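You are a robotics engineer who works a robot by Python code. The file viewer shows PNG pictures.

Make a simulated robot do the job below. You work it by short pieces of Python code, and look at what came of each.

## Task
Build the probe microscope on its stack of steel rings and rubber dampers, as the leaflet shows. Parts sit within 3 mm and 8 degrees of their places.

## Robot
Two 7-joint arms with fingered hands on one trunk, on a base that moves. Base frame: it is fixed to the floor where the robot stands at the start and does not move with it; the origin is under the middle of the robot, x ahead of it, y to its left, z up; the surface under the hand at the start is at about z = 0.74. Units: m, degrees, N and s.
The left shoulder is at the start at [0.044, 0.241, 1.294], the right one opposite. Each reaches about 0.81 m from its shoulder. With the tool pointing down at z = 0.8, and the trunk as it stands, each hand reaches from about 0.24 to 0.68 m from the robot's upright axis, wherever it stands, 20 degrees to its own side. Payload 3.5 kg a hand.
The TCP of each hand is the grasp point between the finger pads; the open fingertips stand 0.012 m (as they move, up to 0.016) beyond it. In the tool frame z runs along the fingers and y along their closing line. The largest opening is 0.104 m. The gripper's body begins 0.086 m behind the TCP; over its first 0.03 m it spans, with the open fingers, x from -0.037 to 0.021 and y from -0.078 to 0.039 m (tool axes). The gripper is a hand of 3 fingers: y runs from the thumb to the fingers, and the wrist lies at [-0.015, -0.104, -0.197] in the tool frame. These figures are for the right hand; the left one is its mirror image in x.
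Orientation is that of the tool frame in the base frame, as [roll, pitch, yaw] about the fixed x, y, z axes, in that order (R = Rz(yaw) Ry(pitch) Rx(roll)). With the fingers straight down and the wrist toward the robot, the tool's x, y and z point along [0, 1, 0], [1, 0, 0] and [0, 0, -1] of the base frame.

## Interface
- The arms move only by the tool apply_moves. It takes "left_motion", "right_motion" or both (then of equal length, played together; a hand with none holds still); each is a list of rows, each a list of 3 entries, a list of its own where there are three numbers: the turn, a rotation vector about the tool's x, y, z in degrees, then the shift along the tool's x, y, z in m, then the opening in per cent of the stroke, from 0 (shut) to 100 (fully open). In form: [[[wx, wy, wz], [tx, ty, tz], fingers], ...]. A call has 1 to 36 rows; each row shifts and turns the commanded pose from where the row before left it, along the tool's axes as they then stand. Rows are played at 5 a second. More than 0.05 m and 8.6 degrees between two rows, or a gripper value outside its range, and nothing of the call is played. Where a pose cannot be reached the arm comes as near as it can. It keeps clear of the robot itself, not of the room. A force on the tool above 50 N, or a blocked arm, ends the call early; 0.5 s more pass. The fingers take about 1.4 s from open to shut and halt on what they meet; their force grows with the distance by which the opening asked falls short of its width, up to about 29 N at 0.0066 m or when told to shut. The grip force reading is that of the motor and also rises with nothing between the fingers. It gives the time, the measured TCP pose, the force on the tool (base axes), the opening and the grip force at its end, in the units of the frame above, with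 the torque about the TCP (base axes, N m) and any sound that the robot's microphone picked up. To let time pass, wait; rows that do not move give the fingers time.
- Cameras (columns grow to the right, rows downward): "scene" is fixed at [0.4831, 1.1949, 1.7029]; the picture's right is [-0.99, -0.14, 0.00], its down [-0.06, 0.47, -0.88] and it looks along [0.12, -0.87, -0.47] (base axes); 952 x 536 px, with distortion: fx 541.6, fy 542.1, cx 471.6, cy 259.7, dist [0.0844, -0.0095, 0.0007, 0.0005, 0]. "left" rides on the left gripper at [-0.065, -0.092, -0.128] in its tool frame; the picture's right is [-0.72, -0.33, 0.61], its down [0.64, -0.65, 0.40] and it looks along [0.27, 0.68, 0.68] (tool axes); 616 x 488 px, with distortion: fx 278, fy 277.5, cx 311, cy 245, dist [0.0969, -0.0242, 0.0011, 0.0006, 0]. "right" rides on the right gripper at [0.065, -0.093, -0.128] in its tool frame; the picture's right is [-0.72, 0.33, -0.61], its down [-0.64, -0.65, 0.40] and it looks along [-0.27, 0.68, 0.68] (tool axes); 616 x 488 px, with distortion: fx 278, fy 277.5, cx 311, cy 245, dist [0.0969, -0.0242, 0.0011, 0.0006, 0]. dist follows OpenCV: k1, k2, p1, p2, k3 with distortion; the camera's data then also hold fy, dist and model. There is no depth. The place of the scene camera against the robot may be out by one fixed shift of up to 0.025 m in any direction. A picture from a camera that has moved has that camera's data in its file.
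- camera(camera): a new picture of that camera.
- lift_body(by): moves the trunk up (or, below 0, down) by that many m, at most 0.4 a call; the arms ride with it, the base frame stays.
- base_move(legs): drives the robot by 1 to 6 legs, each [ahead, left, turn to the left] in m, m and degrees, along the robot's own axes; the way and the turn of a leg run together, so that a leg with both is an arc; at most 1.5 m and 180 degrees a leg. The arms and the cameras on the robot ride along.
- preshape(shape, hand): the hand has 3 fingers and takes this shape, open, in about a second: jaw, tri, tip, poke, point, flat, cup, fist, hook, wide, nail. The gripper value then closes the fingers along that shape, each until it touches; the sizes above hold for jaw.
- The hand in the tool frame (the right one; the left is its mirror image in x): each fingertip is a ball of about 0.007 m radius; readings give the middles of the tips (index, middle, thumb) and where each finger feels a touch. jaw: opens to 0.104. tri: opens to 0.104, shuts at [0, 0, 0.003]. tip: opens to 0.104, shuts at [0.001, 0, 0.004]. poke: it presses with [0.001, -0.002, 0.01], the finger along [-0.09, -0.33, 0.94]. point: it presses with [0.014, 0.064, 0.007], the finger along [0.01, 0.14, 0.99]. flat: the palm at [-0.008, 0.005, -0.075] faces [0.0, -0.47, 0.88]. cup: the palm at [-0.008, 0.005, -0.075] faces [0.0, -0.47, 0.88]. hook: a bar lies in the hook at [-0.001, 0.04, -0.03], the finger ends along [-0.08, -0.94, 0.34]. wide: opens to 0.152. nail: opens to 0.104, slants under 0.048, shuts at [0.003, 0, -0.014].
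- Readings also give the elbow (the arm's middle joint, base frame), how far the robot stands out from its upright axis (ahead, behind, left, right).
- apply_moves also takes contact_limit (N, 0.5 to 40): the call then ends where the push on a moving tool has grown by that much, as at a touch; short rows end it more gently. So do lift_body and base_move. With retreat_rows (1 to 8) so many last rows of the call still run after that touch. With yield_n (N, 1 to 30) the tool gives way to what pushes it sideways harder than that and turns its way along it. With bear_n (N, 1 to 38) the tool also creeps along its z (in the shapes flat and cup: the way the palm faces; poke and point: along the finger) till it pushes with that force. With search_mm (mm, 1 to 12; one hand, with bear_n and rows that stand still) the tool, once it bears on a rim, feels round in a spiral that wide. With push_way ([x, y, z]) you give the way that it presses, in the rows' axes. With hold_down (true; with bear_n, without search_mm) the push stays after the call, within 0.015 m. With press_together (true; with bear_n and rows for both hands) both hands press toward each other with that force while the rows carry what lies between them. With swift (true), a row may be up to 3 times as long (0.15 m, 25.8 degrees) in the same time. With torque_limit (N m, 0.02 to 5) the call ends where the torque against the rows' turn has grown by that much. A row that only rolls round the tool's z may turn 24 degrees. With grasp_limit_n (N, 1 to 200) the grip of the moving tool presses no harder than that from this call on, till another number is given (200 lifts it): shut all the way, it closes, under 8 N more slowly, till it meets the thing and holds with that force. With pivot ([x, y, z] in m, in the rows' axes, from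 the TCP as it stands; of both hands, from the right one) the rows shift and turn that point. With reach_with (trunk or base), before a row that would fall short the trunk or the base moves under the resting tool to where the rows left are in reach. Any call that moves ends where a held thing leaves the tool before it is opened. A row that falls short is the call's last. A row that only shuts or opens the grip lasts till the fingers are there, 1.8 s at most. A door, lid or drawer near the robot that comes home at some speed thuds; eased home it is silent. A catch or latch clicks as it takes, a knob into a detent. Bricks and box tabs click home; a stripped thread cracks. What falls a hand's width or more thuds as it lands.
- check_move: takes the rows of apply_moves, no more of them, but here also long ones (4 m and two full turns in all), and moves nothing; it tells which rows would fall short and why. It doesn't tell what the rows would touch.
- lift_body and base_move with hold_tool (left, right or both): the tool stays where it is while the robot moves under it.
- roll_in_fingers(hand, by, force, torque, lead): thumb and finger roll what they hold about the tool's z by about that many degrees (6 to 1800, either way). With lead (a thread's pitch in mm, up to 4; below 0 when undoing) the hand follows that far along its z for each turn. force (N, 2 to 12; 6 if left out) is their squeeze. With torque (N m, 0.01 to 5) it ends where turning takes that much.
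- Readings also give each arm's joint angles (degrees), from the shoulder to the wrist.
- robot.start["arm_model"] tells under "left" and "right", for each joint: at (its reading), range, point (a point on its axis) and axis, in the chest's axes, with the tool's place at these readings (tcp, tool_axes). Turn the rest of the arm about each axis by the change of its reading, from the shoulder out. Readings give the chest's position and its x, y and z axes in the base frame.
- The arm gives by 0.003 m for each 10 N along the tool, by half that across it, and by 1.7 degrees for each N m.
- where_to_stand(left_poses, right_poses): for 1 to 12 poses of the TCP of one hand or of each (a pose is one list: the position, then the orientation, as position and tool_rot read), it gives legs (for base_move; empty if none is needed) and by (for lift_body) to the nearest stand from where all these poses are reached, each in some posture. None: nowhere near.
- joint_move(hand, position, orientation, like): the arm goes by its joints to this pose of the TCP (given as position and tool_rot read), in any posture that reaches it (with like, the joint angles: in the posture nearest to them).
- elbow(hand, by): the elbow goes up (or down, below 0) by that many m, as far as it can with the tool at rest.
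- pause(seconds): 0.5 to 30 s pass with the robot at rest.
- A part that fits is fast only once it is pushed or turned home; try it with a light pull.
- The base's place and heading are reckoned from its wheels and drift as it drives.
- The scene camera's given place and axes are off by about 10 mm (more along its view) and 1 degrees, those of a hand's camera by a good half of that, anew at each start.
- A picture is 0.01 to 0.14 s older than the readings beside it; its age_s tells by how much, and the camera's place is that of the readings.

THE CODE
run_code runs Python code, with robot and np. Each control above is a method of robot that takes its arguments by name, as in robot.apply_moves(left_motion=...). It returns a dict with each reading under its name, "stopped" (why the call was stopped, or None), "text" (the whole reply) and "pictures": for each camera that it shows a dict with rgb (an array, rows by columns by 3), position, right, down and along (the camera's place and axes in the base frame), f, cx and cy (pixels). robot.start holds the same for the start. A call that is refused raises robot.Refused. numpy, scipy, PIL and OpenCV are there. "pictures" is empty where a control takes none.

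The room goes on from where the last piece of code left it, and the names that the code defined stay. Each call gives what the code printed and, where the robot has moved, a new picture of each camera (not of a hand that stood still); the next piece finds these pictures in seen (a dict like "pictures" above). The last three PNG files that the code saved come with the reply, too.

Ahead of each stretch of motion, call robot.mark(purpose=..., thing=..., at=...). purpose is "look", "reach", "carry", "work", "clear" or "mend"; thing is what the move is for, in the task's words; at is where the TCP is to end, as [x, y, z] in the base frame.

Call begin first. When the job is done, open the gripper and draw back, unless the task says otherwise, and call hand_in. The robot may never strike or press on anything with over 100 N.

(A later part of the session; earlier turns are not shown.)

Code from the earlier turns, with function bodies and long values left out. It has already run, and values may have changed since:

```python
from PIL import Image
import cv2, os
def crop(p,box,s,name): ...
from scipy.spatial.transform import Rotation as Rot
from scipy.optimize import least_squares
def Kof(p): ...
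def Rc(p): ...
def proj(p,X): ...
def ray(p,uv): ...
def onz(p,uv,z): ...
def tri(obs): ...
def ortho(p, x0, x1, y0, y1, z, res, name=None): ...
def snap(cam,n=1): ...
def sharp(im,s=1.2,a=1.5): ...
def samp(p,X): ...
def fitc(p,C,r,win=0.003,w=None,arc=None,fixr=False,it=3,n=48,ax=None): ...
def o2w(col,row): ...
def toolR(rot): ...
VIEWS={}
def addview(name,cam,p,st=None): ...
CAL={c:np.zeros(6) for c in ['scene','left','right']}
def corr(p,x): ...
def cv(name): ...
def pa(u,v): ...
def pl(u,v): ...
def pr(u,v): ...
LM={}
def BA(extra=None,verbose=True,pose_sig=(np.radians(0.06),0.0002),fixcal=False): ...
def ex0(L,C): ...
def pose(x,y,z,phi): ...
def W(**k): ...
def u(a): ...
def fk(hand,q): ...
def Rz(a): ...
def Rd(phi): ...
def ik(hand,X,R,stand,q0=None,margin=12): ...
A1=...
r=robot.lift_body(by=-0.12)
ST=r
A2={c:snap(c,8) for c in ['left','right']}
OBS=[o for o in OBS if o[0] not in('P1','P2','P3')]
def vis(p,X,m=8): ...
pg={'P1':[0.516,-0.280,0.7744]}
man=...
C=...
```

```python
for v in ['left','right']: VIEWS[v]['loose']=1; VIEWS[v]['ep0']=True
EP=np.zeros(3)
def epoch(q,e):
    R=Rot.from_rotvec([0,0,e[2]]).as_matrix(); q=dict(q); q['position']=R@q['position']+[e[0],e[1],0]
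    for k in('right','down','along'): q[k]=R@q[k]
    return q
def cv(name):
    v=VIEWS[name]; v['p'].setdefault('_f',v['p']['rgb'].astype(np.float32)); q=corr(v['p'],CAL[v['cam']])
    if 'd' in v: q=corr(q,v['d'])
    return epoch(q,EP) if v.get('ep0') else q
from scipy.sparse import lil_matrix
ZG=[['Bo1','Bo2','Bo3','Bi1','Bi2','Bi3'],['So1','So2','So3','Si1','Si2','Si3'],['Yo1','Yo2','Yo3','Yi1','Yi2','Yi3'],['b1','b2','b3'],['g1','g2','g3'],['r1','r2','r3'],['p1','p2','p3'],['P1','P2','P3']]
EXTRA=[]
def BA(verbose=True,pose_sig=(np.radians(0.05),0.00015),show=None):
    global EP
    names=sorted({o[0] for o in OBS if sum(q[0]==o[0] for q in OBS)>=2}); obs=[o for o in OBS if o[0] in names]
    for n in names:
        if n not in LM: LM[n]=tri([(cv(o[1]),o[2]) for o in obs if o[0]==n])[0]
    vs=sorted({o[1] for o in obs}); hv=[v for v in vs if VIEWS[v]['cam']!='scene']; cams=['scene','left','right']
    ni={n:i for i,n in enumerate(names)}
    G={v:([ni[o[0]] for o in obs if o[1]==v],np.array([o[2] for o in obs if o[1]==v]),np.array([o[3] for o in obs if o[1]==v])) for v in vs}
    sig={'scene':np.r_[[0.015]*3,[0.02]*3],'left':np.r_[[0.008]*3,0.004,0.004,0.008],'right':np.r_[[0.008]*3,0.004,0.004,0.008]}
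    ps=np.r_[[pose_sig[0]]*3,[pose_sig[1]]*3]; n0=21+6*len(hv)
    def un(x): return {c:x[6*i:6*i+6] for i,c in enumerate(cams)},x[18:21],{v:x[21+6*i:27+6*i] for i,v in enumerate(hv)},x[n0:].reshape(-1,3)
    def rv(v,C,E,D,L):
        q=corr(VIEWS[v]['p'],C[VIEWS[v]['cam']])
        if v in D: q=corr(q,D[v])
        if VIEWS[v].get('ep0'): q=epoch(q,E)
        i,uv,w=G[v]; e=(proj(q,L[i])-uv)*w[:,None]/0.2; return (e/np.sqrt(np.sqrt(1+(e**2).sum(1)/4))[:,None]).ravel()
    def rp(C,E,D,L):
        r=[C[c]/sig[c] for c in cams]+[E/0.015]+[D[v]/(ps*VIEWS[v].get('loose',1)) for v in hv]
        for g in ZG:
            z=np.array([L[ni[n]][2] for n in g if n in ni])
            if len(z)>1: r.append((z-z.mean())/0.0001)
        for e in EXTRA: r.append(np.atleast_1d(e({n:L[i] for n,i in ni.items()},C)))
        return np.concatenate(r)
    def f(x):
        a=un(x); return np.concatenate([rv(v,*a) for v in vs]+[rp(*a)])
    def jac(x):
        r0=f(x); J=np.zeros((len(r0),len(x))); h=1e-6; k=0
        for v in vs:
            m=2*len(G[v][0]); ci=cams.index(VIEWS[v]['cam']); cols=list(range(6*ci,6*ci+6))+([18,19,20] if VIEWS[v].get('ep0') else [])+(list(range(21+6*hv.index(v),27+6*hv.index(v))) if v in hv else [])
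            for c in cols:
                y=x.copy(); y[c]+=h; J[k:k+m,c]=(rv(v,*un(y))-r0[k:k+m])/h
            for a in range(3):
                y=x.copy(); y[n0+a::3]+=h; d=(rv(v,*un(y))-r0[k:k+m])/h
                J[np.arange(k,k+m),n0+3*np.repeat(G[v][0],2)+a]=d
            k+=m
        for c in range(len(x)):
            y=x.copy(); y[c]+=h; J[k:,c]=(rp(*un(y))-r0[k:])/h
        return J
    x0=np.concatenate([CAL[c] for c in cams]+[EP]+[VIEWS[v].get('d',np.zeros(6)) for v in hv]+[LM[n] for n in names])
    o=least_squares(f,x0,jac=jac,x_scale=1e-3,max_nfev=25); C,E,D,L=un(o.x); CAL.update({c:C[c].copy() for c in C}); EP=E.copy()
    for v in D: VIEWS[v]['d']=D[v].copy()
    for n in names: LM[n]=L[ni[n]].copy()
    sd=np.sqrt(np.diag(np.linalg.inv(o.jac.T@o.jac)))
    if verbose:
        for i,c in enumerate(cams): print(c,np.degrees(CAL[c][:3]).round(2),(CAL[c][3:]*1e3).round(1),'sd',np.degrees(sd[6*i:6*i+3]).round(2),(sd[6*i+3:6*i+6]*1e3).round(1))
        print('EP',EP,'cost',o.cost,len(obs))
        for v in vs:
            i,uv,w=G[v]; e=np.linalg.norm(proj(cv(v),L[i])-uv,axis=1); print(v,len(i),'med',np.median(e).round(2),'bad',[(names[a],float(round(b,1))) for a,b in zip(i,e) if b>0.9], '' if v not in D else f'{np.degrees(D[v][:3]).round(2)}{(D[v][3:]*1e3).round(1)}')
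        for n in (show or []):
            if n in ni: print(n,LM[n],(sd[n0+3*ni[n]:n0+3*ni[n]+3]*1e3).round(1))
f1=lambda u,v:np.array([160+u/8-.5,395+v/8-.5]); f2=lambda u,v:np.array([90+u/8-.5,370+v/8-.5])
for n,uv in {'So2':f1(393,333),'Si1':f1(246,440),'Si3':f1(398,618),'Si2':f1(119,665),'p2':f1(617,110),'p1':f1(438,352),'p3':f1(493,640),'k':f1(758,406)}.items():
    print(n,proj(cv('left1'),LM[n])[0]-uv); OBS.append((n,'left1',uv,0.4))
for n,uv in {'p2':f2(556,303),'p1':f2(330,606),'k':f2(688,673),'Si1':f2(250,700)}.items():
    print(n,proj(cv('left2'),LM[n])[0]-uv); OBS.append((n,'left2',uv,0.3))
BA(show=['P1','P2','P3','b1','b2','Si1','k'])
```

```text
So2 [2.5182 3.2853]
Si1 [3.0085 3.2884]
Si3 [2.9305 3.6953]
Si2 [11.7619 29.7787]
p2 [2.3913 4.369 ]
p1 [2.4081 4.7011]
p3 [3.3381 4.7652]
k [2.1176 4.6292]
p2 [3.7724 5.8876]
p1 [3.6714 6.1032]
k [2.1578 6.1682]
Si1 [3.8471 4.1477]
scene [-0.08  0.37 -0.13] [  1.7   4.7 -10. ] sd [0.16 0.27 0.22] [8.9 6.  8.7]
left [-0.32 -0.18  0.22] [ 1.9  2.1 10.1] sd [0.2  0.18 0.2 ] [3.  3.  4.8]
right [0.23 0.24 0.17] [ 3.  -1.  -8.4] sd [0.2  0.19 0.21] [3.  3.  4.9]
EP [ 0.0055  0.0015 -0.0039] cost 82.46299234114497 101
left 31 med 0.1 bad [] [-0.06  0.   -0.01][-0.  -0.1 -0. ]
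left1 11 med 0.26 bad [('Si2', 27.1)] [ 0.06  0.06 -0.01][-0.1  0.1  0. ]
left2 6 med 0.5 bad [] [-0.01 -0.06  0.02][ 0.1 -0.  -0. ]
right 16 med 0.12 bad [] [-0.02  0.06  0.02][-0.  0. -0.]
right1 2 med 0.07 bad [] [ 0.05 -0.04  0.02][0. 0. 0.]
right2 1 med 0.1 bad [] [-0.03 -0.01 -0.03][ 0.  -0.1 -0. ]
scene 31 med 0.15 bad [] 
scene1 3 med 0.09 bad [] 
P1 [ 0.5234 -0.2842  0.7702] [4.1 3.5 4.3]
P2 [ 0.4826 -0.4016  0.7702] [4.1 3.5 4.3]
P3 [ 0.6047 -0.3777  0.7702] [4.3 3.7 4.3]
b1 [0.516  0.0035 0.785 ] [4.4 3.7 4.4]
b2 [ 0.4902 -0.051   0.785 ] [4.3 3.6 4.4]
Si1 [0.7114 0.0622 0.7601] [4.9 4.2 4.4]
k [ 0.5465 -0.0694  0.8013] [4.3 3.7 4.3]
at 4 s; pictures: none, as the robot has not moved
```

```python
OBS=[(('So1',)+o[1:] if (o[0],o[1])==('Si2','left1') else o) for o in OBS]; BA(verbose=False)
from scipy.spatial.transform import Slerp
def meas(h,r=None):
    r=r or ST; return np.array(r[h+'_position'],float),toolR(r[h+'_tool_rot'])
CMD={h:meas(h) for h in('left','right')}; OPEN={'left':100.,'right':100.}
def path(h,wps,R1=None,op=None,vmax=0.045,acc=0.016,blend=0.03,rspan=(0,1),ospan=(0,1),n=None,vend=None):
    p0,R0=CMD[h]; R1=R0 if R1 is None else R1; op=OPEN[h] if op is None else op
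    W=[p0]+[np.array(w,float) for w in wps]; pts=[W[0]]
    for i in range(1,len(W)-1):
        a,b,c=W[i-1:i+2]; la,lb=np.linalg.norm(b-a),np.linalg.norm(c-b)
        if la<1e-6 or lb<1e-6: continue
        da=min(blend,la*(0.5 if i>1 else 0.7)); db=min(blend,lb*(0.5 if i<len(W)-2 else 0.7))
        A=b+(a-b)/la*da; B=b+(c-b)/lb*db
        for t in np.linspace(0,1,12): pts.append((1-t)**2*A+2*t*(1-t)*b+t*t*B)
    pts.append(W[-1]); pts=np.array(pts); s=np.r_[0,np.cumsum(np.linalg.norm(np.diff(pts,axis=0),axis=1))+1e-9*np.arange(1,len(pts))]; L=s[-1]
    ang=np.degrees(Rot.from_matrix(R0.T@R1).magnitude()); sl=Slerp([0,1],Rot.from_matrix([R0,R1]))
    k=n or 1
    while True:
        i=np.arange(k); v=np.minimum(np.minimum((i+0.7)*acc,(k-i-0.4)*(vend or acc)),vmax)
        u=np.cumsum(v)/v.sum(); fr=np.clip((u-rspan[0])/(rspan[1]-rspan[0]),0,1)
        if n or (v.sum()>=L and np.diff(np.r_[0,fr]).max()*ang<=8.0): break
        k+=1
    fo=np.clip((u-ospan[0])/(ospan[1]-ospan[0]),0,1)
    return [(np.array([np.interp(a*L,s,pts[:,j]) for j in range(3)]),sl(b).as_matrix(),OPEN[h]+(op-OPEN[h])*c) for a,b,c in zip(u,fr,fo)]
def rows(h,poses):
    p,R=CMD[h]; out=[]
    for q,Q,o in poses:
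        out.append([[float(x) for x in np.degrees(Rot.from_matrix(R.T@Q).as_rotvec())],[float(x) for x in R.T@(q-p)],float(np.clip(o,0,100))]); p,R=q,Q
    return out
def brief(r,h='left'):
    p,R=meas(h,r); dp=(p-CMD[h][0])*1e3; dr=np.degrees(Rot.from_matrix(R@CMD[h][1].T).as_rotvec())
    print(f"t={r['time_s']} {h} stop={r['stopped']} pos={p} rot={r[h+'_tool_rot']} err={dp.round(1)} {dr.round(1)} F={r[h+'_force']} M={r[h+'_moment']} open={r[h+'_opening']} grip={r[h+'_finger_force']}")
    print('   tips',r[h+'_fingertips'],'q',r[h+'_joint angles'],'elb',r[h+'_elbow'])
    std=('time_s','left_position','left_tool_rot','left_force:','left_moment','left_opening','left_finger_force','left_shape','left_fingertips','left_joint','left_elbow','right_','trunk','robot x','stands','chest')
    for l in r['text'].split('\n'):
        if not l.startswith(std): print('   >',l)
def play(L=None,Rr=None,quiet=False,**kw):
    global ST
    a={}
    if L: a['left_motion']=rows('left',L)
    if Rr: a['right_motion']=rows('right',Rr)
    r=robot.apply_moves(**a,**kw); ST=r
    for h,ps in (('left',L),('right',Rr)):
        if ps:
            CMD[h]=(ps[-1][0],ps[-1][1]); OPEN[h]=ps[-1][2]
            if not quiet or r['stopped']: brief(r,h)
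            if r['stopped'] or 'bear_n' in kw or 'yield_n' in kw: CMD[h]=meas(h)
    return r
def chk(L=None,Rr=None):
    a={}
    if L: a['left_motion']=rows('left',L)
    if Rr: a['right_motion']=rows('right',Rr)
    r=robot.check_move(**a); print(r['text']); return r
NV=[3]
def look(cam='left',n=8):
    p=snap(cam,n); name=f'{cam}{NV[0]}'; NV[0]+=1; addview(name,cam,p,ST); return name
b2=LM['b2']; print(b2)
pl_=path('left',[[0.44,-0.17,0.905],[b2[0],b2[1],0.885],[b2[0],b2[1],0.85]],Rd(-58),50)
print(len(pl_)); chk(pl_)
```

```text
[ 0.4905 -0.0512  0.7846]
10
every row is in reach
left fingertips at the last pose, as now bent (base frame): [[0.516, -0.103, 0.847], [0.531, -0.095, 0.846], [0.459, -0.001, 0.848]]
at 4 s; pictures: scene
```

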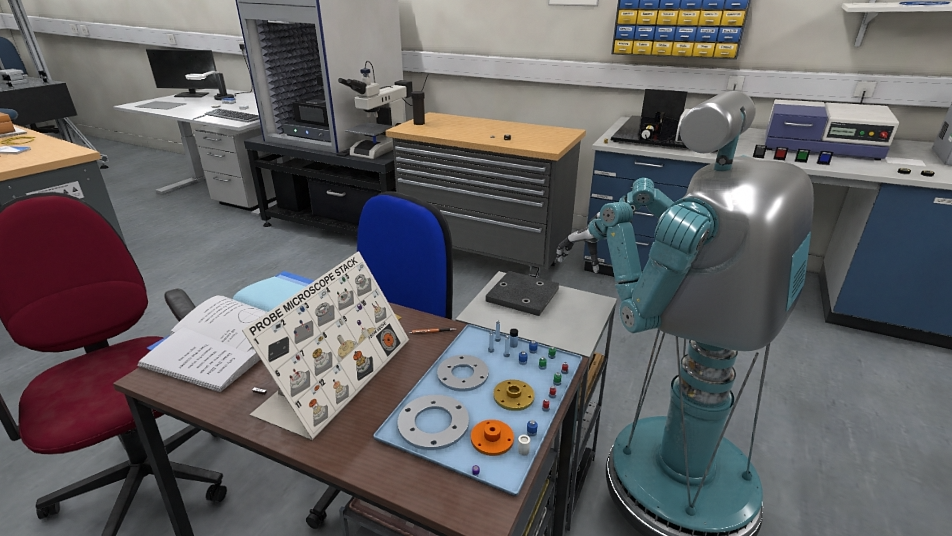

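```python
def campose(h):
    p=VIEWS[h+'2']; R,t=p['R'],p['t']; q=p['p']; return R.T@(q['position']-t),Rc(q)@R
def virt(h,t,R):
    c,Q=campose(h); q=dict(VIEWS[h+'2']['p']); q['position']=np.array(t)+R@c; q['right'],q['down'],q['along']=Q@R.T; return corr(q,CAL[h])
Rr=Rz(36)@Rot.from_euler('y',-18,degrees=True).as_matrix()@Rd(0)
tr=np.array([0.33,-0.55,0.955])-Rr@campose('right')[0]; print(tr, tr+Rr@[-0.015,-0.104,-0.197])
q=virt('right',tr,Rr); print(q['along'])
print(proj(q,[LM['P1'],LM['P2'],LM['P3'],[0.537,-0.355,0.85],[0.537,-0.355,0.95],[0.537,-0.355,1.02],tr]).round())
pr_=path('right',[tr],Rr,15); pl_=path('left',[[0.44,-0.17,0.905],[b2[0],b2[1],0.885],[b2[0],b2[1],0.85]],Rd(-58),50,n=max(len(pr_),10)); print(len(pr_),len(pl_))
chk(pl_,pr_)
```

```text
[ 0.4704 -0.5284  0.86  ] [ 0.35   -0.6345  1.0152]
[ 0.8502  0.2882 -0.4407]
[[171. 148.]
 [177. 228.]
 [257. 216.]
 [247. 145.]
 [315.  55.]
 [384. -36.]
 [303. 301.]]
12 12
every row is in reach
left fingertips at the last pose, as now bent (base frame): [[0.516, -0.103, 0.847], [0.531, -0.095, 0.846], [0.459, -0.001, 0.848]]
right fingertips at the last pose, as now bent (base frame): [[0.513, -0.49, 0.875], [0.524, -0.503, 0.874], [0.427, -0.56, 0.84]]
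at 4 s; pictures: scene
```

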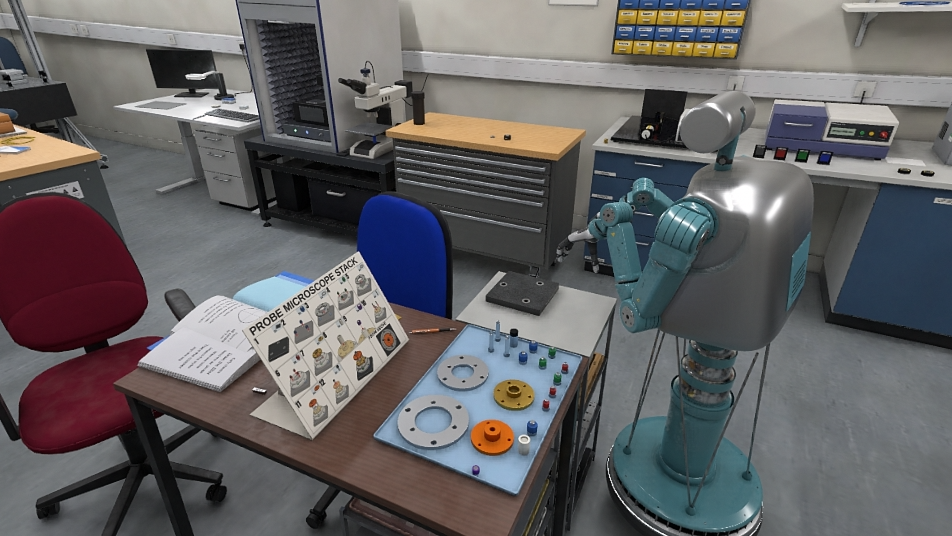

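```python
Rr=Rz(36)@Rot.from_euler('y',-24,degrees=True).as_matrix()@Rd(0)
tr=np.array([0.325,-0.555,0.955])-Rr@campose('right')[0]
pr_=path('right',[tr],Rr,15); pl_=path('left',[[0.44,-0.17,0.905],[b2[0],b2[1],0.885],[b2[0],b2[1],0.85]],Rd(-58),50,n=max(len(pr_),10))
robot.mark(purpose='reach',thing='blue damper',at=[float(b2[0]),float(b2[1]),0.775])
r=play(pl_,pr_)
vl=look('left'); vr=look('right'); print(vl,vr)
crop(VIEWS[vl]['p'],(0,0,616,488),2.5,'a.png'); crop(VIEWS[vr]['p'],(0,0,616,488),2.5,'b.png')
```

```text
t=7.0 left stop=None pos=[ 0.4888 -0.0526  0.8505] rot=[-179.9, 0.3, 32.1] err=[-1.7 -1.4  0.5] [-0.1  0.3  0.1] F=[-0.4, -0.7, -0.6] M=[0.0, 0.01, 0.02] open=0.0525 grip=0.0
   tips [[-0.0063, 0.0324, 0.0046], [0.0112, 0.0329, 0.0039], [0.0, -0.0334, 0.0034]] q [-4.3, 31.7, 25.3, 127.3, 55.7, -86.9, -21.4] elb [0.2267, 0.1695, 0.9262]
   > left joints allow a turn about the tool's z of: [200.0, -110.0]
   > right joints allow a turn about the tool's z of: [180.0, -50.0]
t=7.0 right stop=None pos=[ 0.4753 -0.5276  0.8731] rot=[156.0, -0.4, 125.9] err=[ 2.4  0.4 -0.6] [ 0.3  0.2 -0.1] F=[0.6, -0.1, 0.0] M=[-0.02, -0.01, -0.02] open=0.0161 grip=0.0
   tips [[0.0059, 0.013, 0.0046], [-0.0109, 0.015, 0.0044], [0.0001, -0.0138, 0.0024]] q [51.1, 15.9, -28.5, 70.6, 76.8, -61.6, -52.7] elb [0.0719, -0.5813, 0.9707]
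   > left joints allow a turn about the tool's z of: [200.0, -110.0]
   > right joints allow a turn about the tool's z of: [180.0, -50.0]
left3 right4
at 7 s; pictures: scene, right, left, a.png, b.png
```

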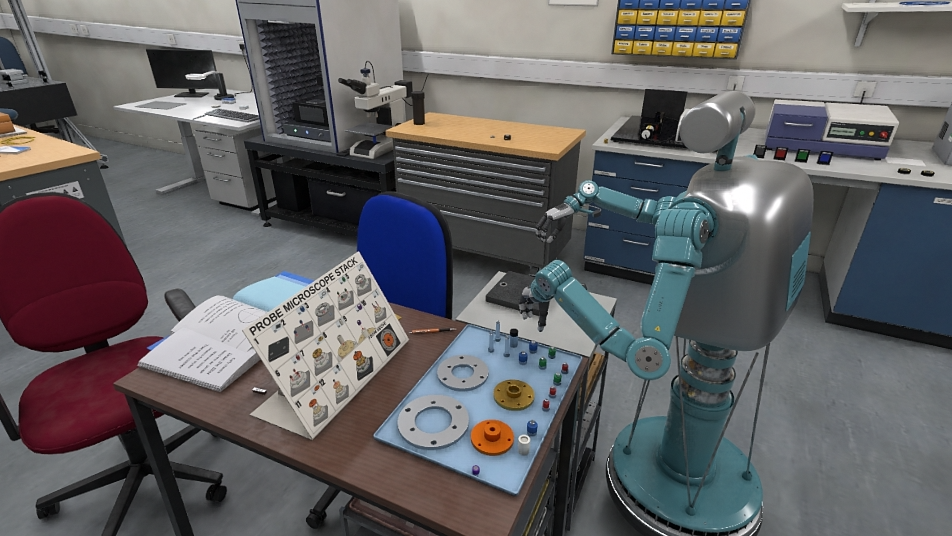

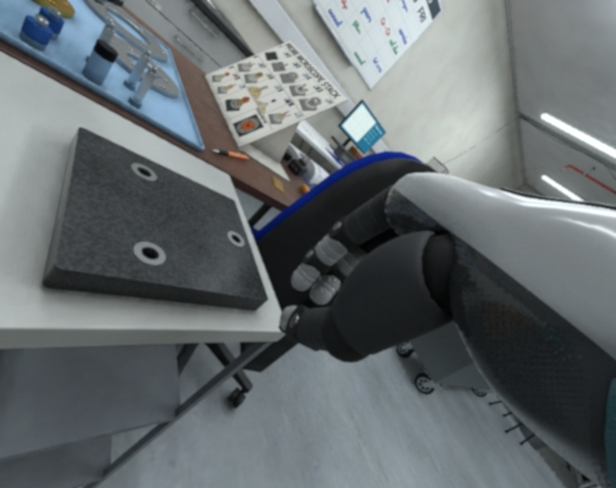

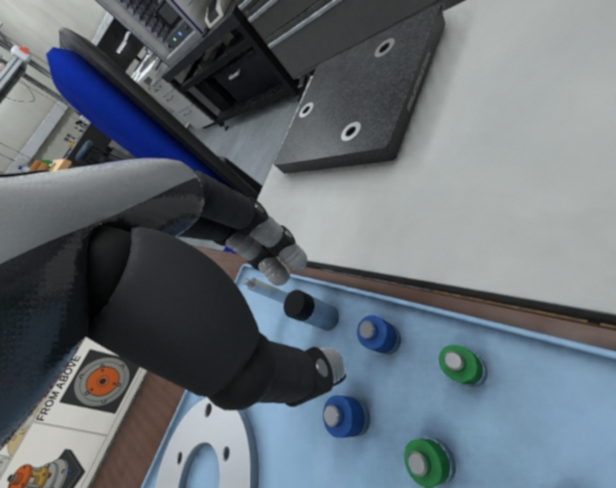

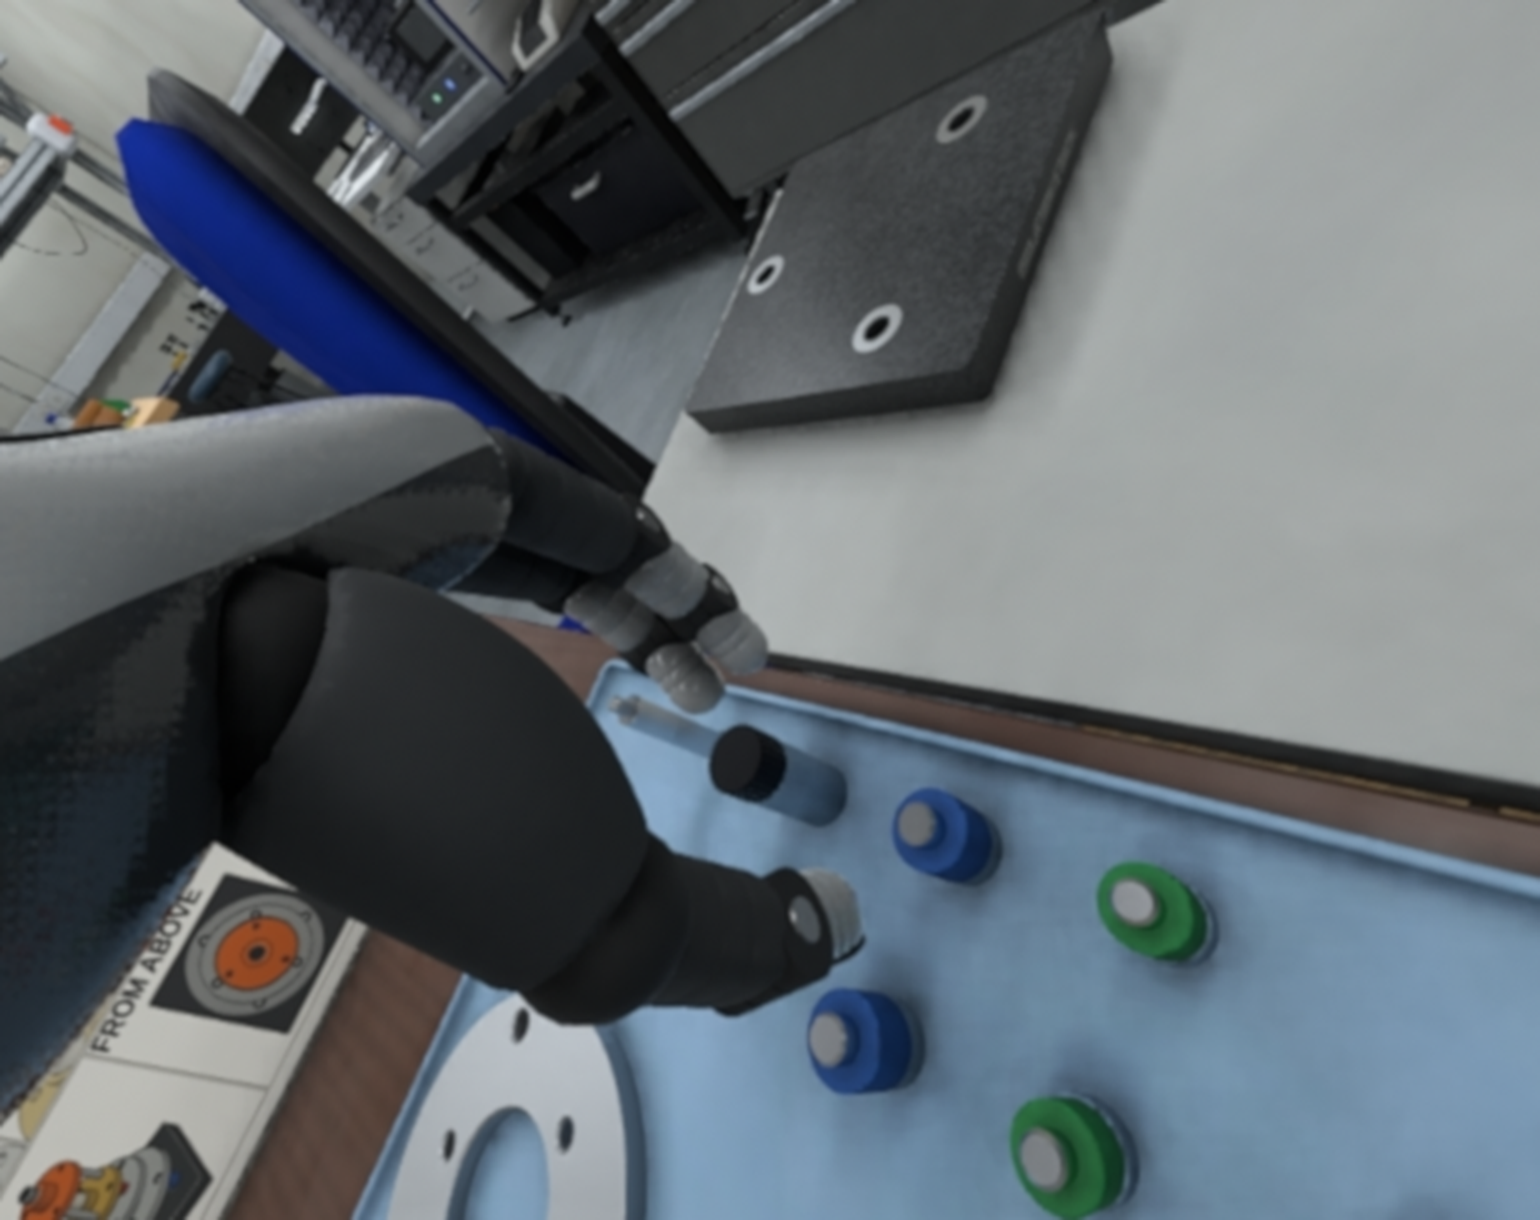

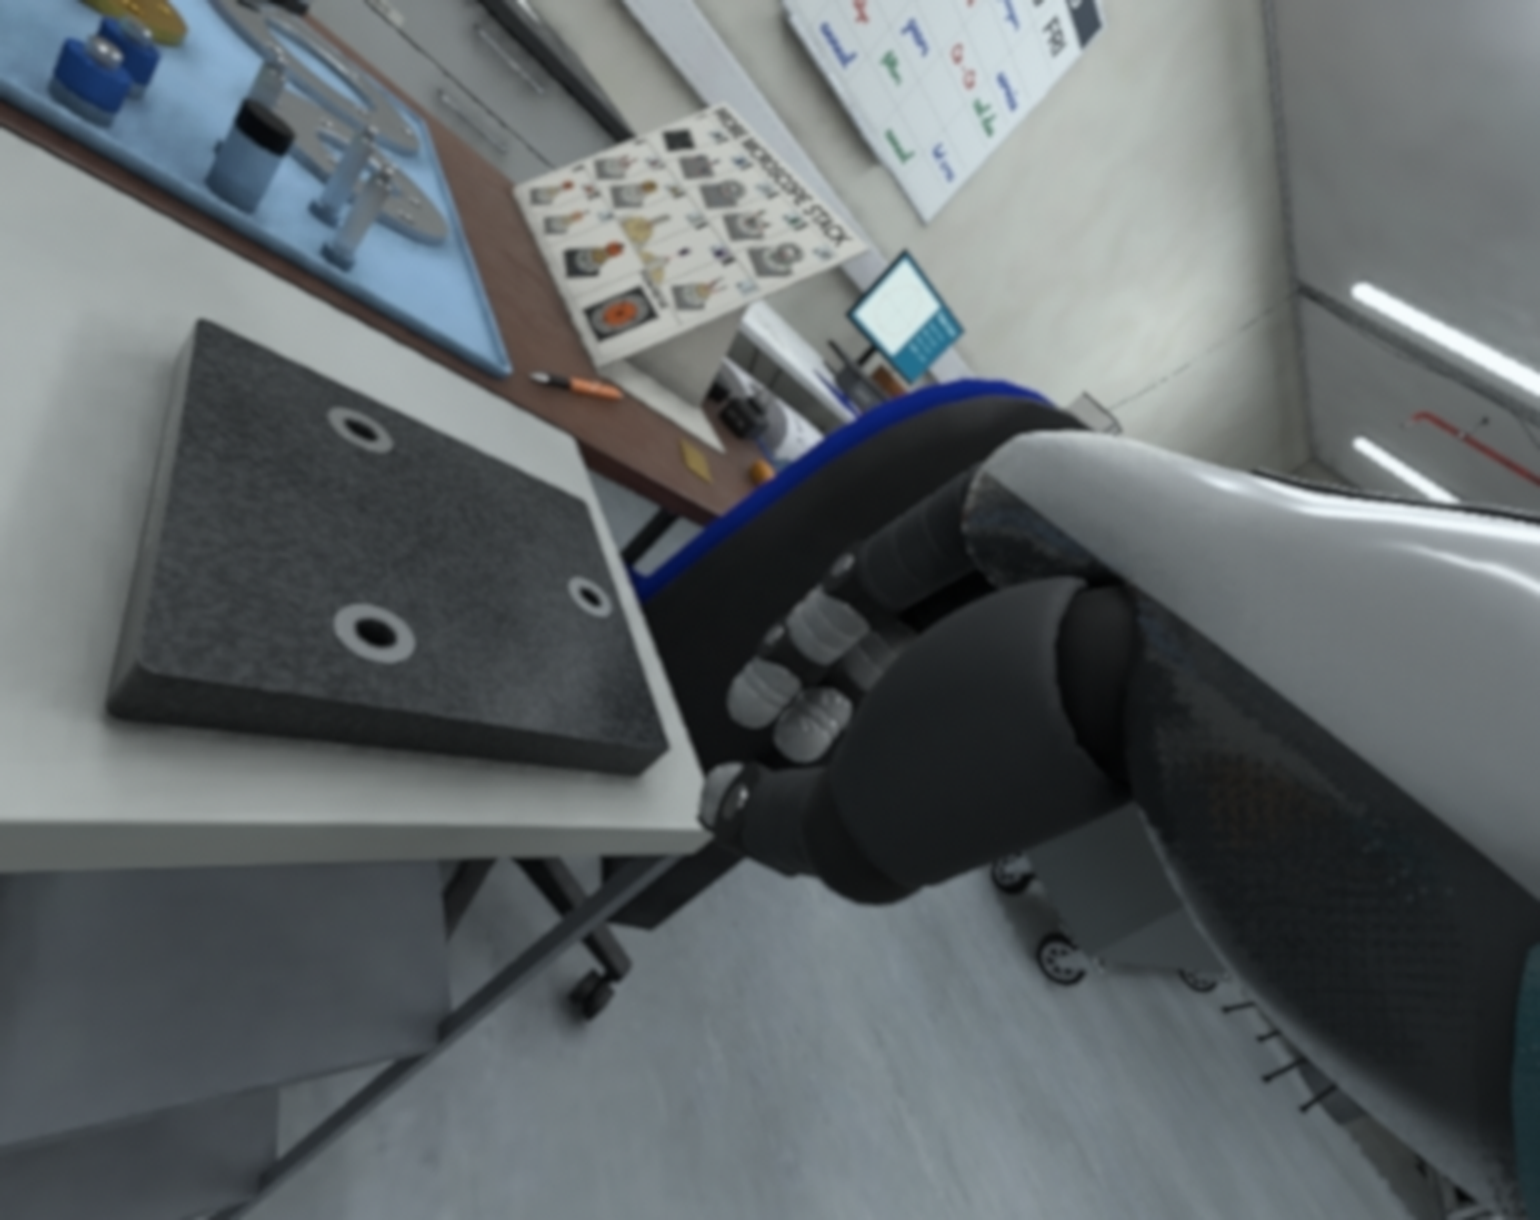

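```python
SPEC={}
for n in['P1','P2','P3']: SPEC[n]=(0.0131,(-1,-1,-1))
for n in['Bo1','Bo2','Bo3']: SPEC[n]=(0.0055,(1,1,1))
for n in['Bi1','Bi2','Bi3','So1','So2','So3']: SPEC[n]=(0.0047,(1,1,1))
for n in['Si1','Si2','Si3','Yo1','Yo2','Yo3']: SPEC[n]=(0.004,(1,1,1))
for n in['Yi1','Yi2','Yi3','O1','O2','O3']: SPEC[n]=(0.0033,(1,1,1))
for n in['b1','b2','b3']: SPEC[n]=(0.005,(-1,-1,0))
for n in['g1','g2','g3']: SPEC[n]=(0.0042,(-1,0,-1))
for n in['r1','r2','r3']: SPEC[n]=(0.0035,(0,-1,-1))
def obs(view,names,seed=None,w=1.0,win=0.003,add=True,name='a.png',s=2.5):
    global OBS
    p=cv(view); im=cv2.resize(p['rgb'],None,fx=s,fy=s,interpolation=cv2.INTER_CUBIC)
    for n in names:
        r0,wt=SPEC[n]; C=LM[n] if not(seed and n in seed) else onz(p,seed[n],LM[n][2])[0]
        f=fitc(p,C,r0,win,w=wt,it=4)
        if f is None: print(n,'no fit'); continue
        print(n,view,f['C'],'d',((f['C']-LM[n])*1e3).round(1)[:2],'dia',round(f['r']*2e3,2),'mad',round(f['mad']*1e3,2),f['n'])
        for u in proj(p,f['pts']): cv2.circle(im,tuple(int(round(x)) for x in (u+.5)*s-.5),1,(255,0,255),-1)
        if add: OBS=[o for o in OBS if (o[0],o[1])!=(n,view)]+[(n,view,f['uv'],w)]
    if name: Image.fromarray(im).save(name)
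g=lambda u,v:(u/2.5-.5,v/2.5-.5)
obs('left3',['P1','P2','P3','b1','b2','g1','g2','So2','Si1','Si3'],seed={'P1':g(877,328),'P2':g(961,118),'P3':g(765,274),'b1':g(828,1041),'b2':g(917,824),'g1':g(1042,1158),'g2':g(1133,901),'So2':g(520,1025),'Si1':g(449,1143),'Si3':g(565,1133)},win=0.002)
obs('right4',['P1','P2','P3'],seed={'P1':g(360,429),'P2':g(375,633),'P3':g(590,596)},name='b.png')
OBS.append(('k','left3',np.array(g(738,763)),0.4)); OBS.append(('p2','left3',np.array(g(613,706)),0.4))
BA(show=['P1','P2','P3','b1','b2','g1','g2','Si1','k'])
```

```text
P1 left3 [ 0.5237 -0.281   0.77  ] d [-0.1  3.5] dia 26.42 mad 0.14 48
P2 left3 [ 0.4835 -0.3978  0.77  ] d [0.4 4.1] dia 26.57 mad 0.35 48
P3 left3 [ 0.6052 -0.3746  0.77  ] d [-0.1  3.5] dia 26.92 mad 0.37 45
b1 left3 [0.5142 0.0053 0.7846] d [-2.1  1.8] dia 11.29 mad 0.07 48
b2 left3 [ 0.4889 -0.0488  0.7846] d [-1.6  2.5] dia 11.52 mad 0.11 48
g1 left3 [0.4604 0.0181 0.7823] d [-1.7  1.7] dia 9.61 mad 0.08 42
g2 left3 [ 0.4367 -0.0323  0.7823] d [-0.9  1.9] dia 8.38 mad 0.04 45
So2 left3 [0.6828 0.0215 0.7598] d [-2.3  2.1] dia 9.86 mad 0.24 44
Si1 left3 [0.7092 0.0646 0.7598] d [-2.7  2.4] dia 6.9 mad 0.18 39
Si3 left3 [0.6404 0.0491 0.7598] d [-2.3  1.9] dia 7.89 mad 0.25 41
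P1 right4 [ 0.5189 -0.2895  0.77  ] d [-4.9 -5. ] dia 26.83 mad 0.28 48
P2 right4 [ 0.4784 -0.4074  0.77  ] d [-4.7 -5.6] dia 26.43 mad 0.08 48
P3 right4 [ 0.5995 -0.3841  0.77  ] d [-5.9 -6. ] dia 26.91 mad 0.3 48
scene [-0.14  0.76  0.09] [  9.9  10.7 -19.9] sd [0.13 0.16 0.15] [5.  4.6 5. ]
left [-0.19 -0.23  0.5 ] [ 3.8  1.3 13.7] sd [0.1  0.11 0.09] [1.4 2.1 1.8]
right [0.05 0.3  0.38] [ 3.1  0.1 -2.2] sd [0.12 0.13 0.09] [2.5 1.2 1.2]
EP [ 0.0016  0.0012 -0.0011] cost 43.73768707588335 116
left 31 med 0.11 bad [('k', 1.0)] [-0.05  0.03 -0.02][-0.  -0.1  0. ]
left1 11 med 0.23 bad [] [0.06 0.09 0.02][-0.1  0.1 -0. ]
left2 6 med 0.34 bad [('p2', 1.0)] [ 0.02 -0.1   0.04][ 0.1  0.  -0. ]
left3 12 med 0.06 bad [('k', 1.0), ('p2', 1.2)] [-0.03 -0.03 -0.04][-0. -0.  0.]
right 16 med 0.17 bad [] [-0.02  0.04  0.03][-0.  0. -0.]
right1 2 med 0.1 bad [] [ 0.02 -0.03 -0.01][0. 0. 0.]
right2 1 med 0.09 bad [] [-0.03 -0.01 -0.03][ 0.  -0.1 -0. ]
right4 3 med 0.21 bad [] [0.02 0.01 0.02][-0.  0.  0.]
scene 31 med 0.16 bad [] 
scene1 3 med 0.12 bad [] 
P1 [ 0.5254 -0.2855  0.7645] [0.4 0.9 2.8]
P2 [ 0.4855 -0.404   0.7644] [0.4 0.9 2.8]
P3 [ 0.6081 -0.3795  0.7644] [0.6 0.8 2.8]
b1 [0.516  0.0035 0.778 ] [1.  1.1 2.8]
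b2 [ 0.4905 -0.0517  0.778 ] [0.8 1.1 2.8]
g1 [0.461  0.0163 0.7762] [0.9 1.1 2.8]
g2 [ 0.4371 -0.035   0.7762] [0.8 1.1 2.8]
Si1 [0.7125 0.0641 0.7532] [1.3 1.1 2.8]
k [ 0.5476 -0.0692  0.7946] [0.9 1.  2.8]
at 7 s; pictures: a.png, b.png
```

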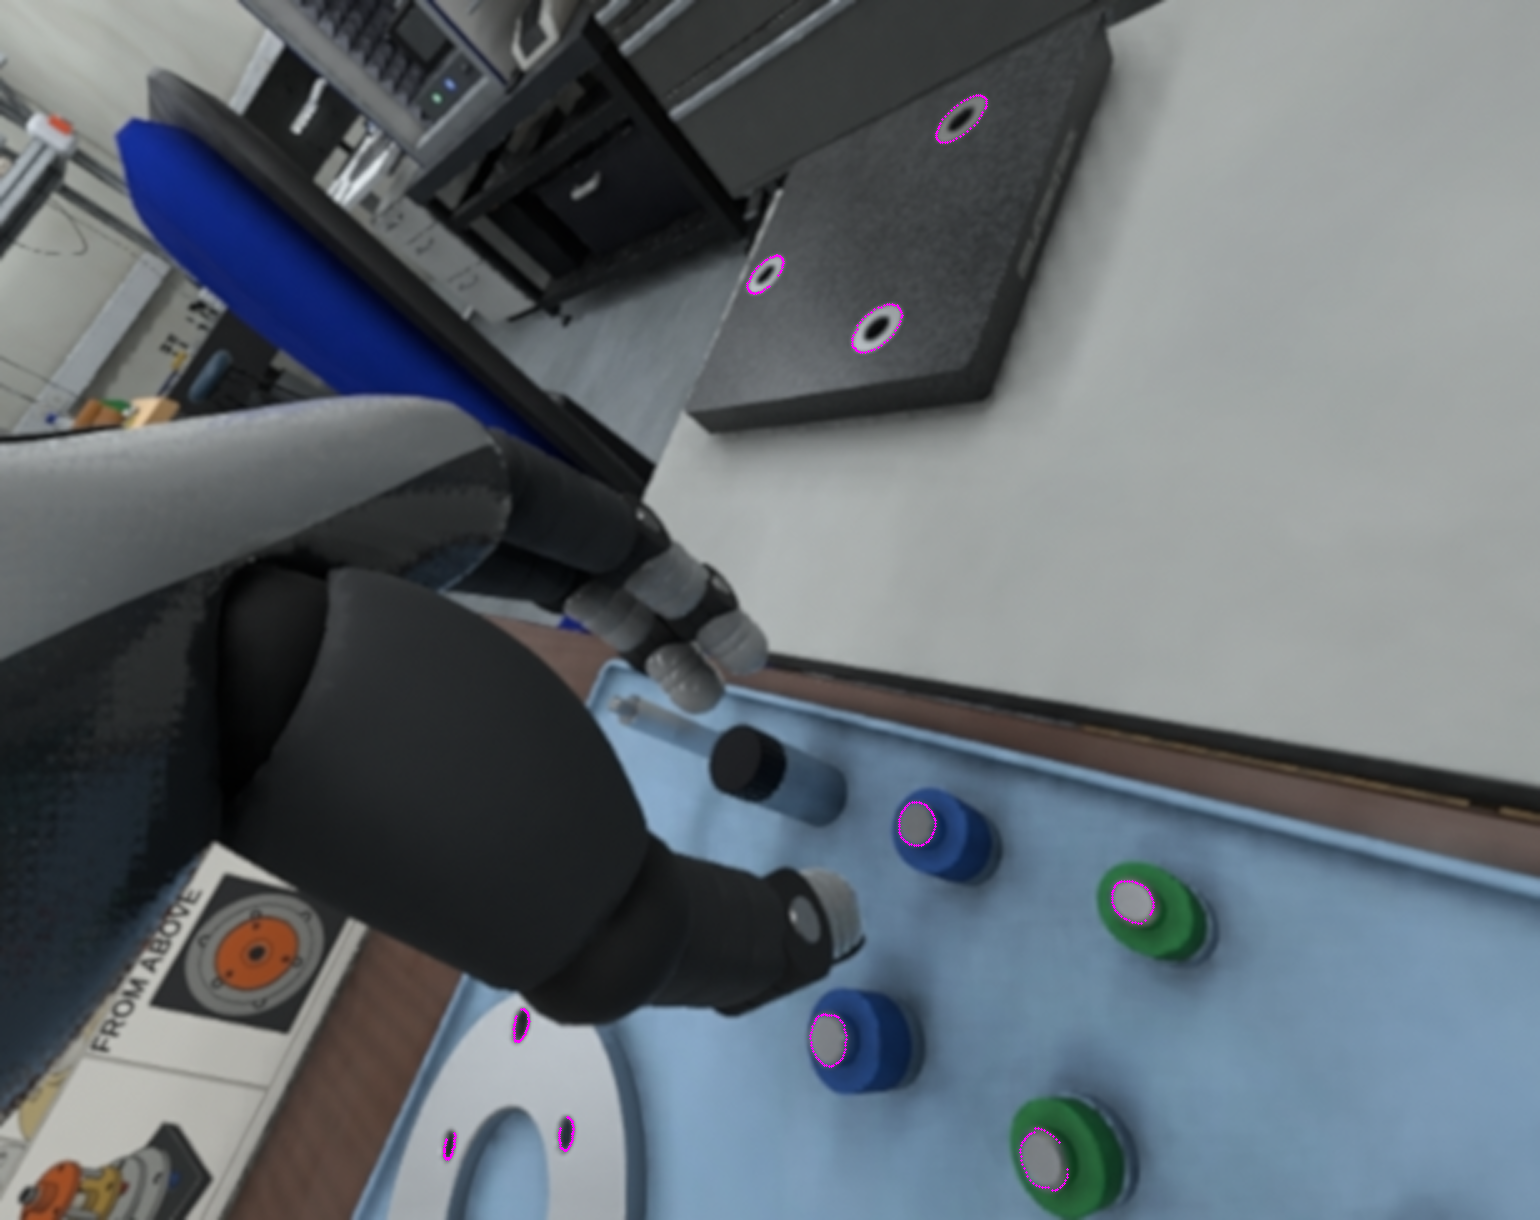

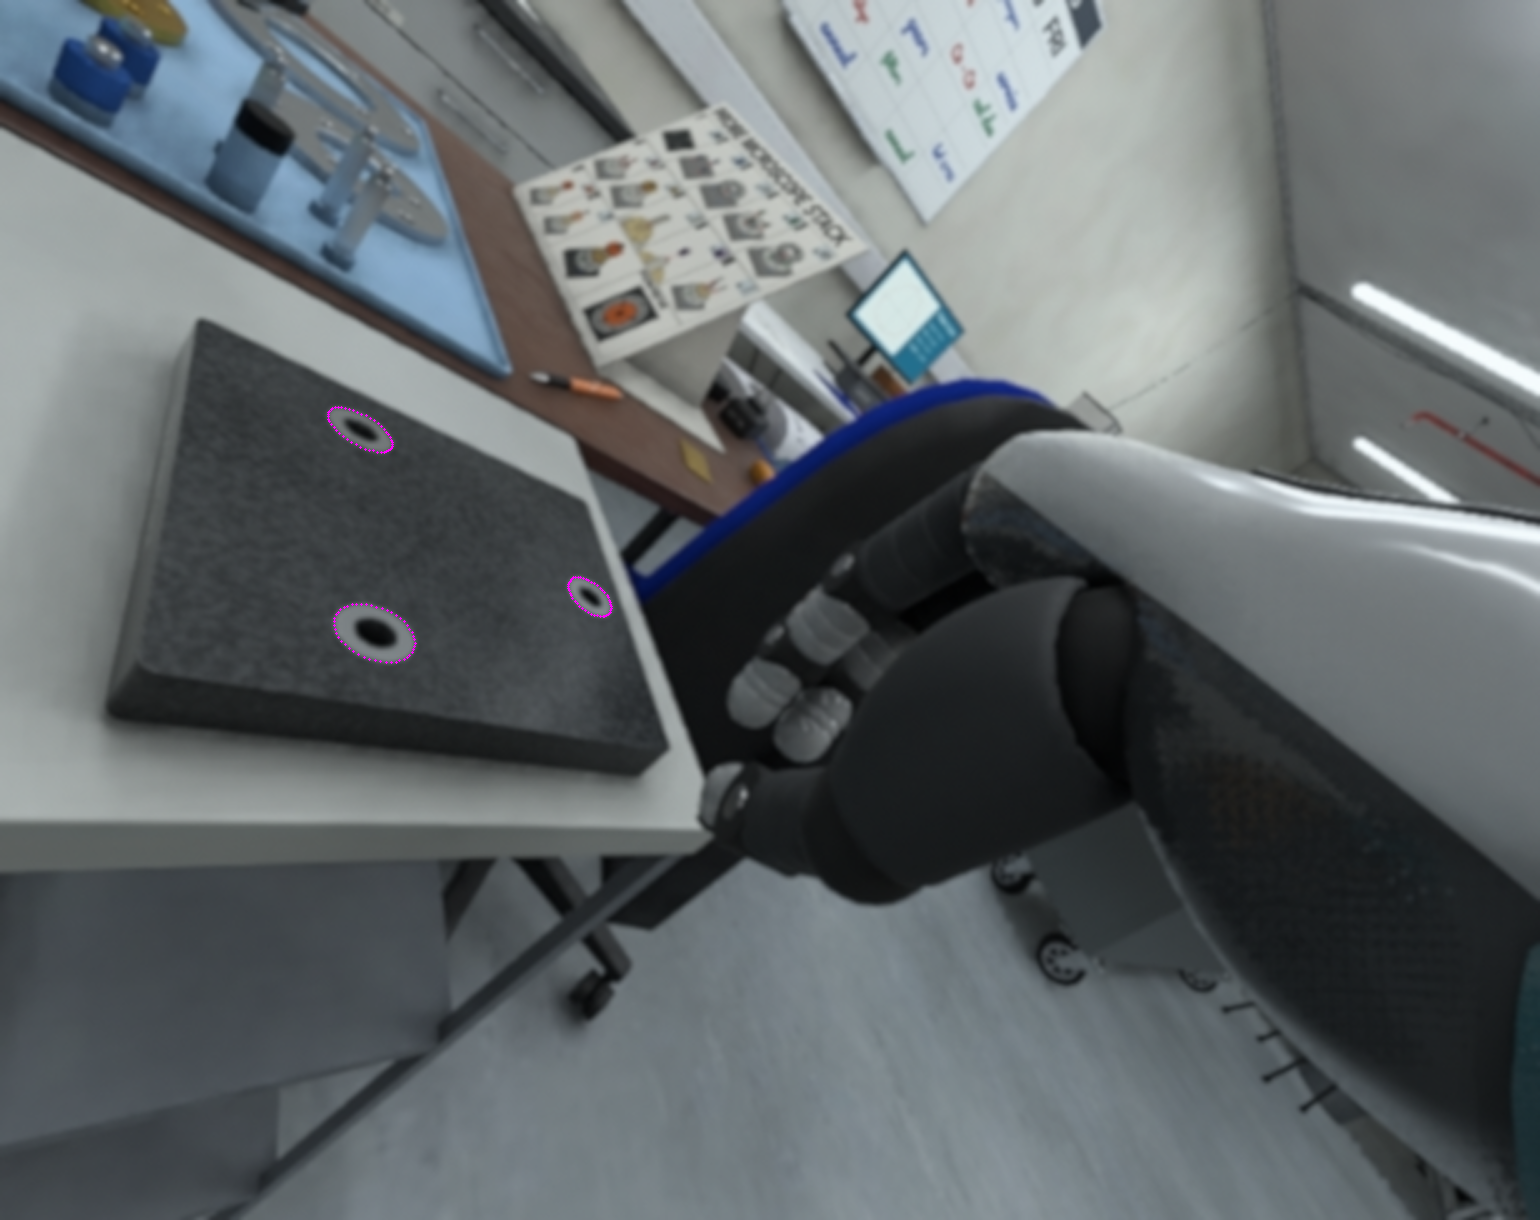

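```python
def zoom(p,C,half,s,circles=(),balls=(),pts=(),name=None,sh=True):
    uv=proj(p,C)[0]; x0,y0=int(uv[0]-half),int(uv[1]-half)
    src=sharp(p['rgb'],1.2,0.8) if sh else p['rgb']
    M=np.float32([[s,0,-(x0-.5)*s-.5],[0,s,-(y0-.5)*s-.5]]); im=cv2.warpAffine(src,M,(int(2*half*s),int(2*half*s)),flags=cv2.INTER_CUBIC)
    T=lambda X:(proj(p,X)@M[:,:2].T+M[:,2])
    a=np.linspace(0,2*np.pi,60,endpoint=False)
    def dots(X,col):
        for u in T(X): cv2.circle(im,(int(round(u[0])),int(round(u[1]))),1,col,-1)
    for c in circles: dots(np.array(c[0])+c[1]*np.c_[np.cos(a),np.sin(a),0*a],c[2] if len(c)>2 else (255,255,0))
    for c,r in balls:
        d=c-p['position']; d/=np.linalg.norm(d); e1=np.cross(d,[0,0,1]); e1/=np.linalg.norm(e1); e2=np.cross(d,e1); dots(c+r*(np.cos(a)[:,None]*e1+np.sin(a)[:,None]*e2),(255,0,0))
    if len(pts): dots(np.array(pts),(255,0,255))
    if name: Image.fromarray(im).save(name)
    return im
def tips(h='left',r=None):
    t,R=meas(h,r); return np.array((r or ST)[h+'_fingertips'])@R.T+t
p=cv('left3'); b=LM['b2']; Z=np.array([0,0,1.])
zoom(p,meas('left')[0],80,7,balls=[(t,0.007) for t in tips()],name='a.png')
def rimz(p,C,zs,arcw=70,w=None,win=0.002,r0=0.012,side=0):
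    az=np.degrees(np.arctan2(*(p['position']-C)[1::-1]))+side
    return az
# body top: far rim ; body bottom: near rim
for n,rr in(('b2',0.0125),('b1',0.0125),('g2',0.0105),('g1',0.0105)):
    b=LM[n]; az=rimz(p,b,0); wt=(1,1,-1) if n[0]=='b' else (1,0,1.5)
    f=fitc(p,b-0.005*Z,rr,0.003,w=wt,arc=(az+85,az+275)); d=f['C']-p['position']; k=(b-p['position'])[:2]@d[:2]/(d[:2]@d[:2]); print(n,'top',p['position']+k*d,'dia',2e3*f['r']*k,f['mad'])
    f=fitc(p,b-0.021*Z,f['r']*k,0.003,w=wt,arc=(az-80,az+80),fixr=True); d=f['C']-p['position']; k=(b-p['position'])[:2]@d[:2]/(d[:2]@d[:2]); print(n,'bot',p['position']+k*d,f['mad'])
b=LM['b2']
zoom(p,b-0.015*Z,35,14,circles=[(b,0.0055),(b-0.005*Z,0.0125),(b-0.025*Z,0.0125),(b-0.033*Z,0.012)],name='b.png')
zoom(cv('right4'),b-0.015*Z,35,14,circles=[(b,0.0055),(b-0.005*Z,0.0125),(b-0.025*Z,0.0125),(b-0.033*Z,0.012)],name='c.png')
```

```text
b2 top [ 0.4904 -0.0517  0.7713] dia 23.558517072979264 6.190560820989663e-05
b2 bot [ 0.4904 -0.0517  0.754 ] 9.99376928301765e-05
b1 top [0.516  0.0034 0.7713] dia 23.52935874344178 7.1596830659151e-05
b1 bot [0.516  0.0034 0.754 ] 3.9770601276818e-05
g2 top [ 0.4371 -0.0351  0.7676] dia 19.837826510559815 4.279485344033454e-05
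g2 bot [ 0.4371 -0.035   0.7532] 7.250341603997137e-05
g1 top [0.461  0.0164 0.769 ] dia 20.02242696788889 4.1916207795702e-05
g1 bot [0.4609 0.0164 0.7554] 8.390648603393263e-05
at 7 s; pictures: a.png, b.png, c.png
```

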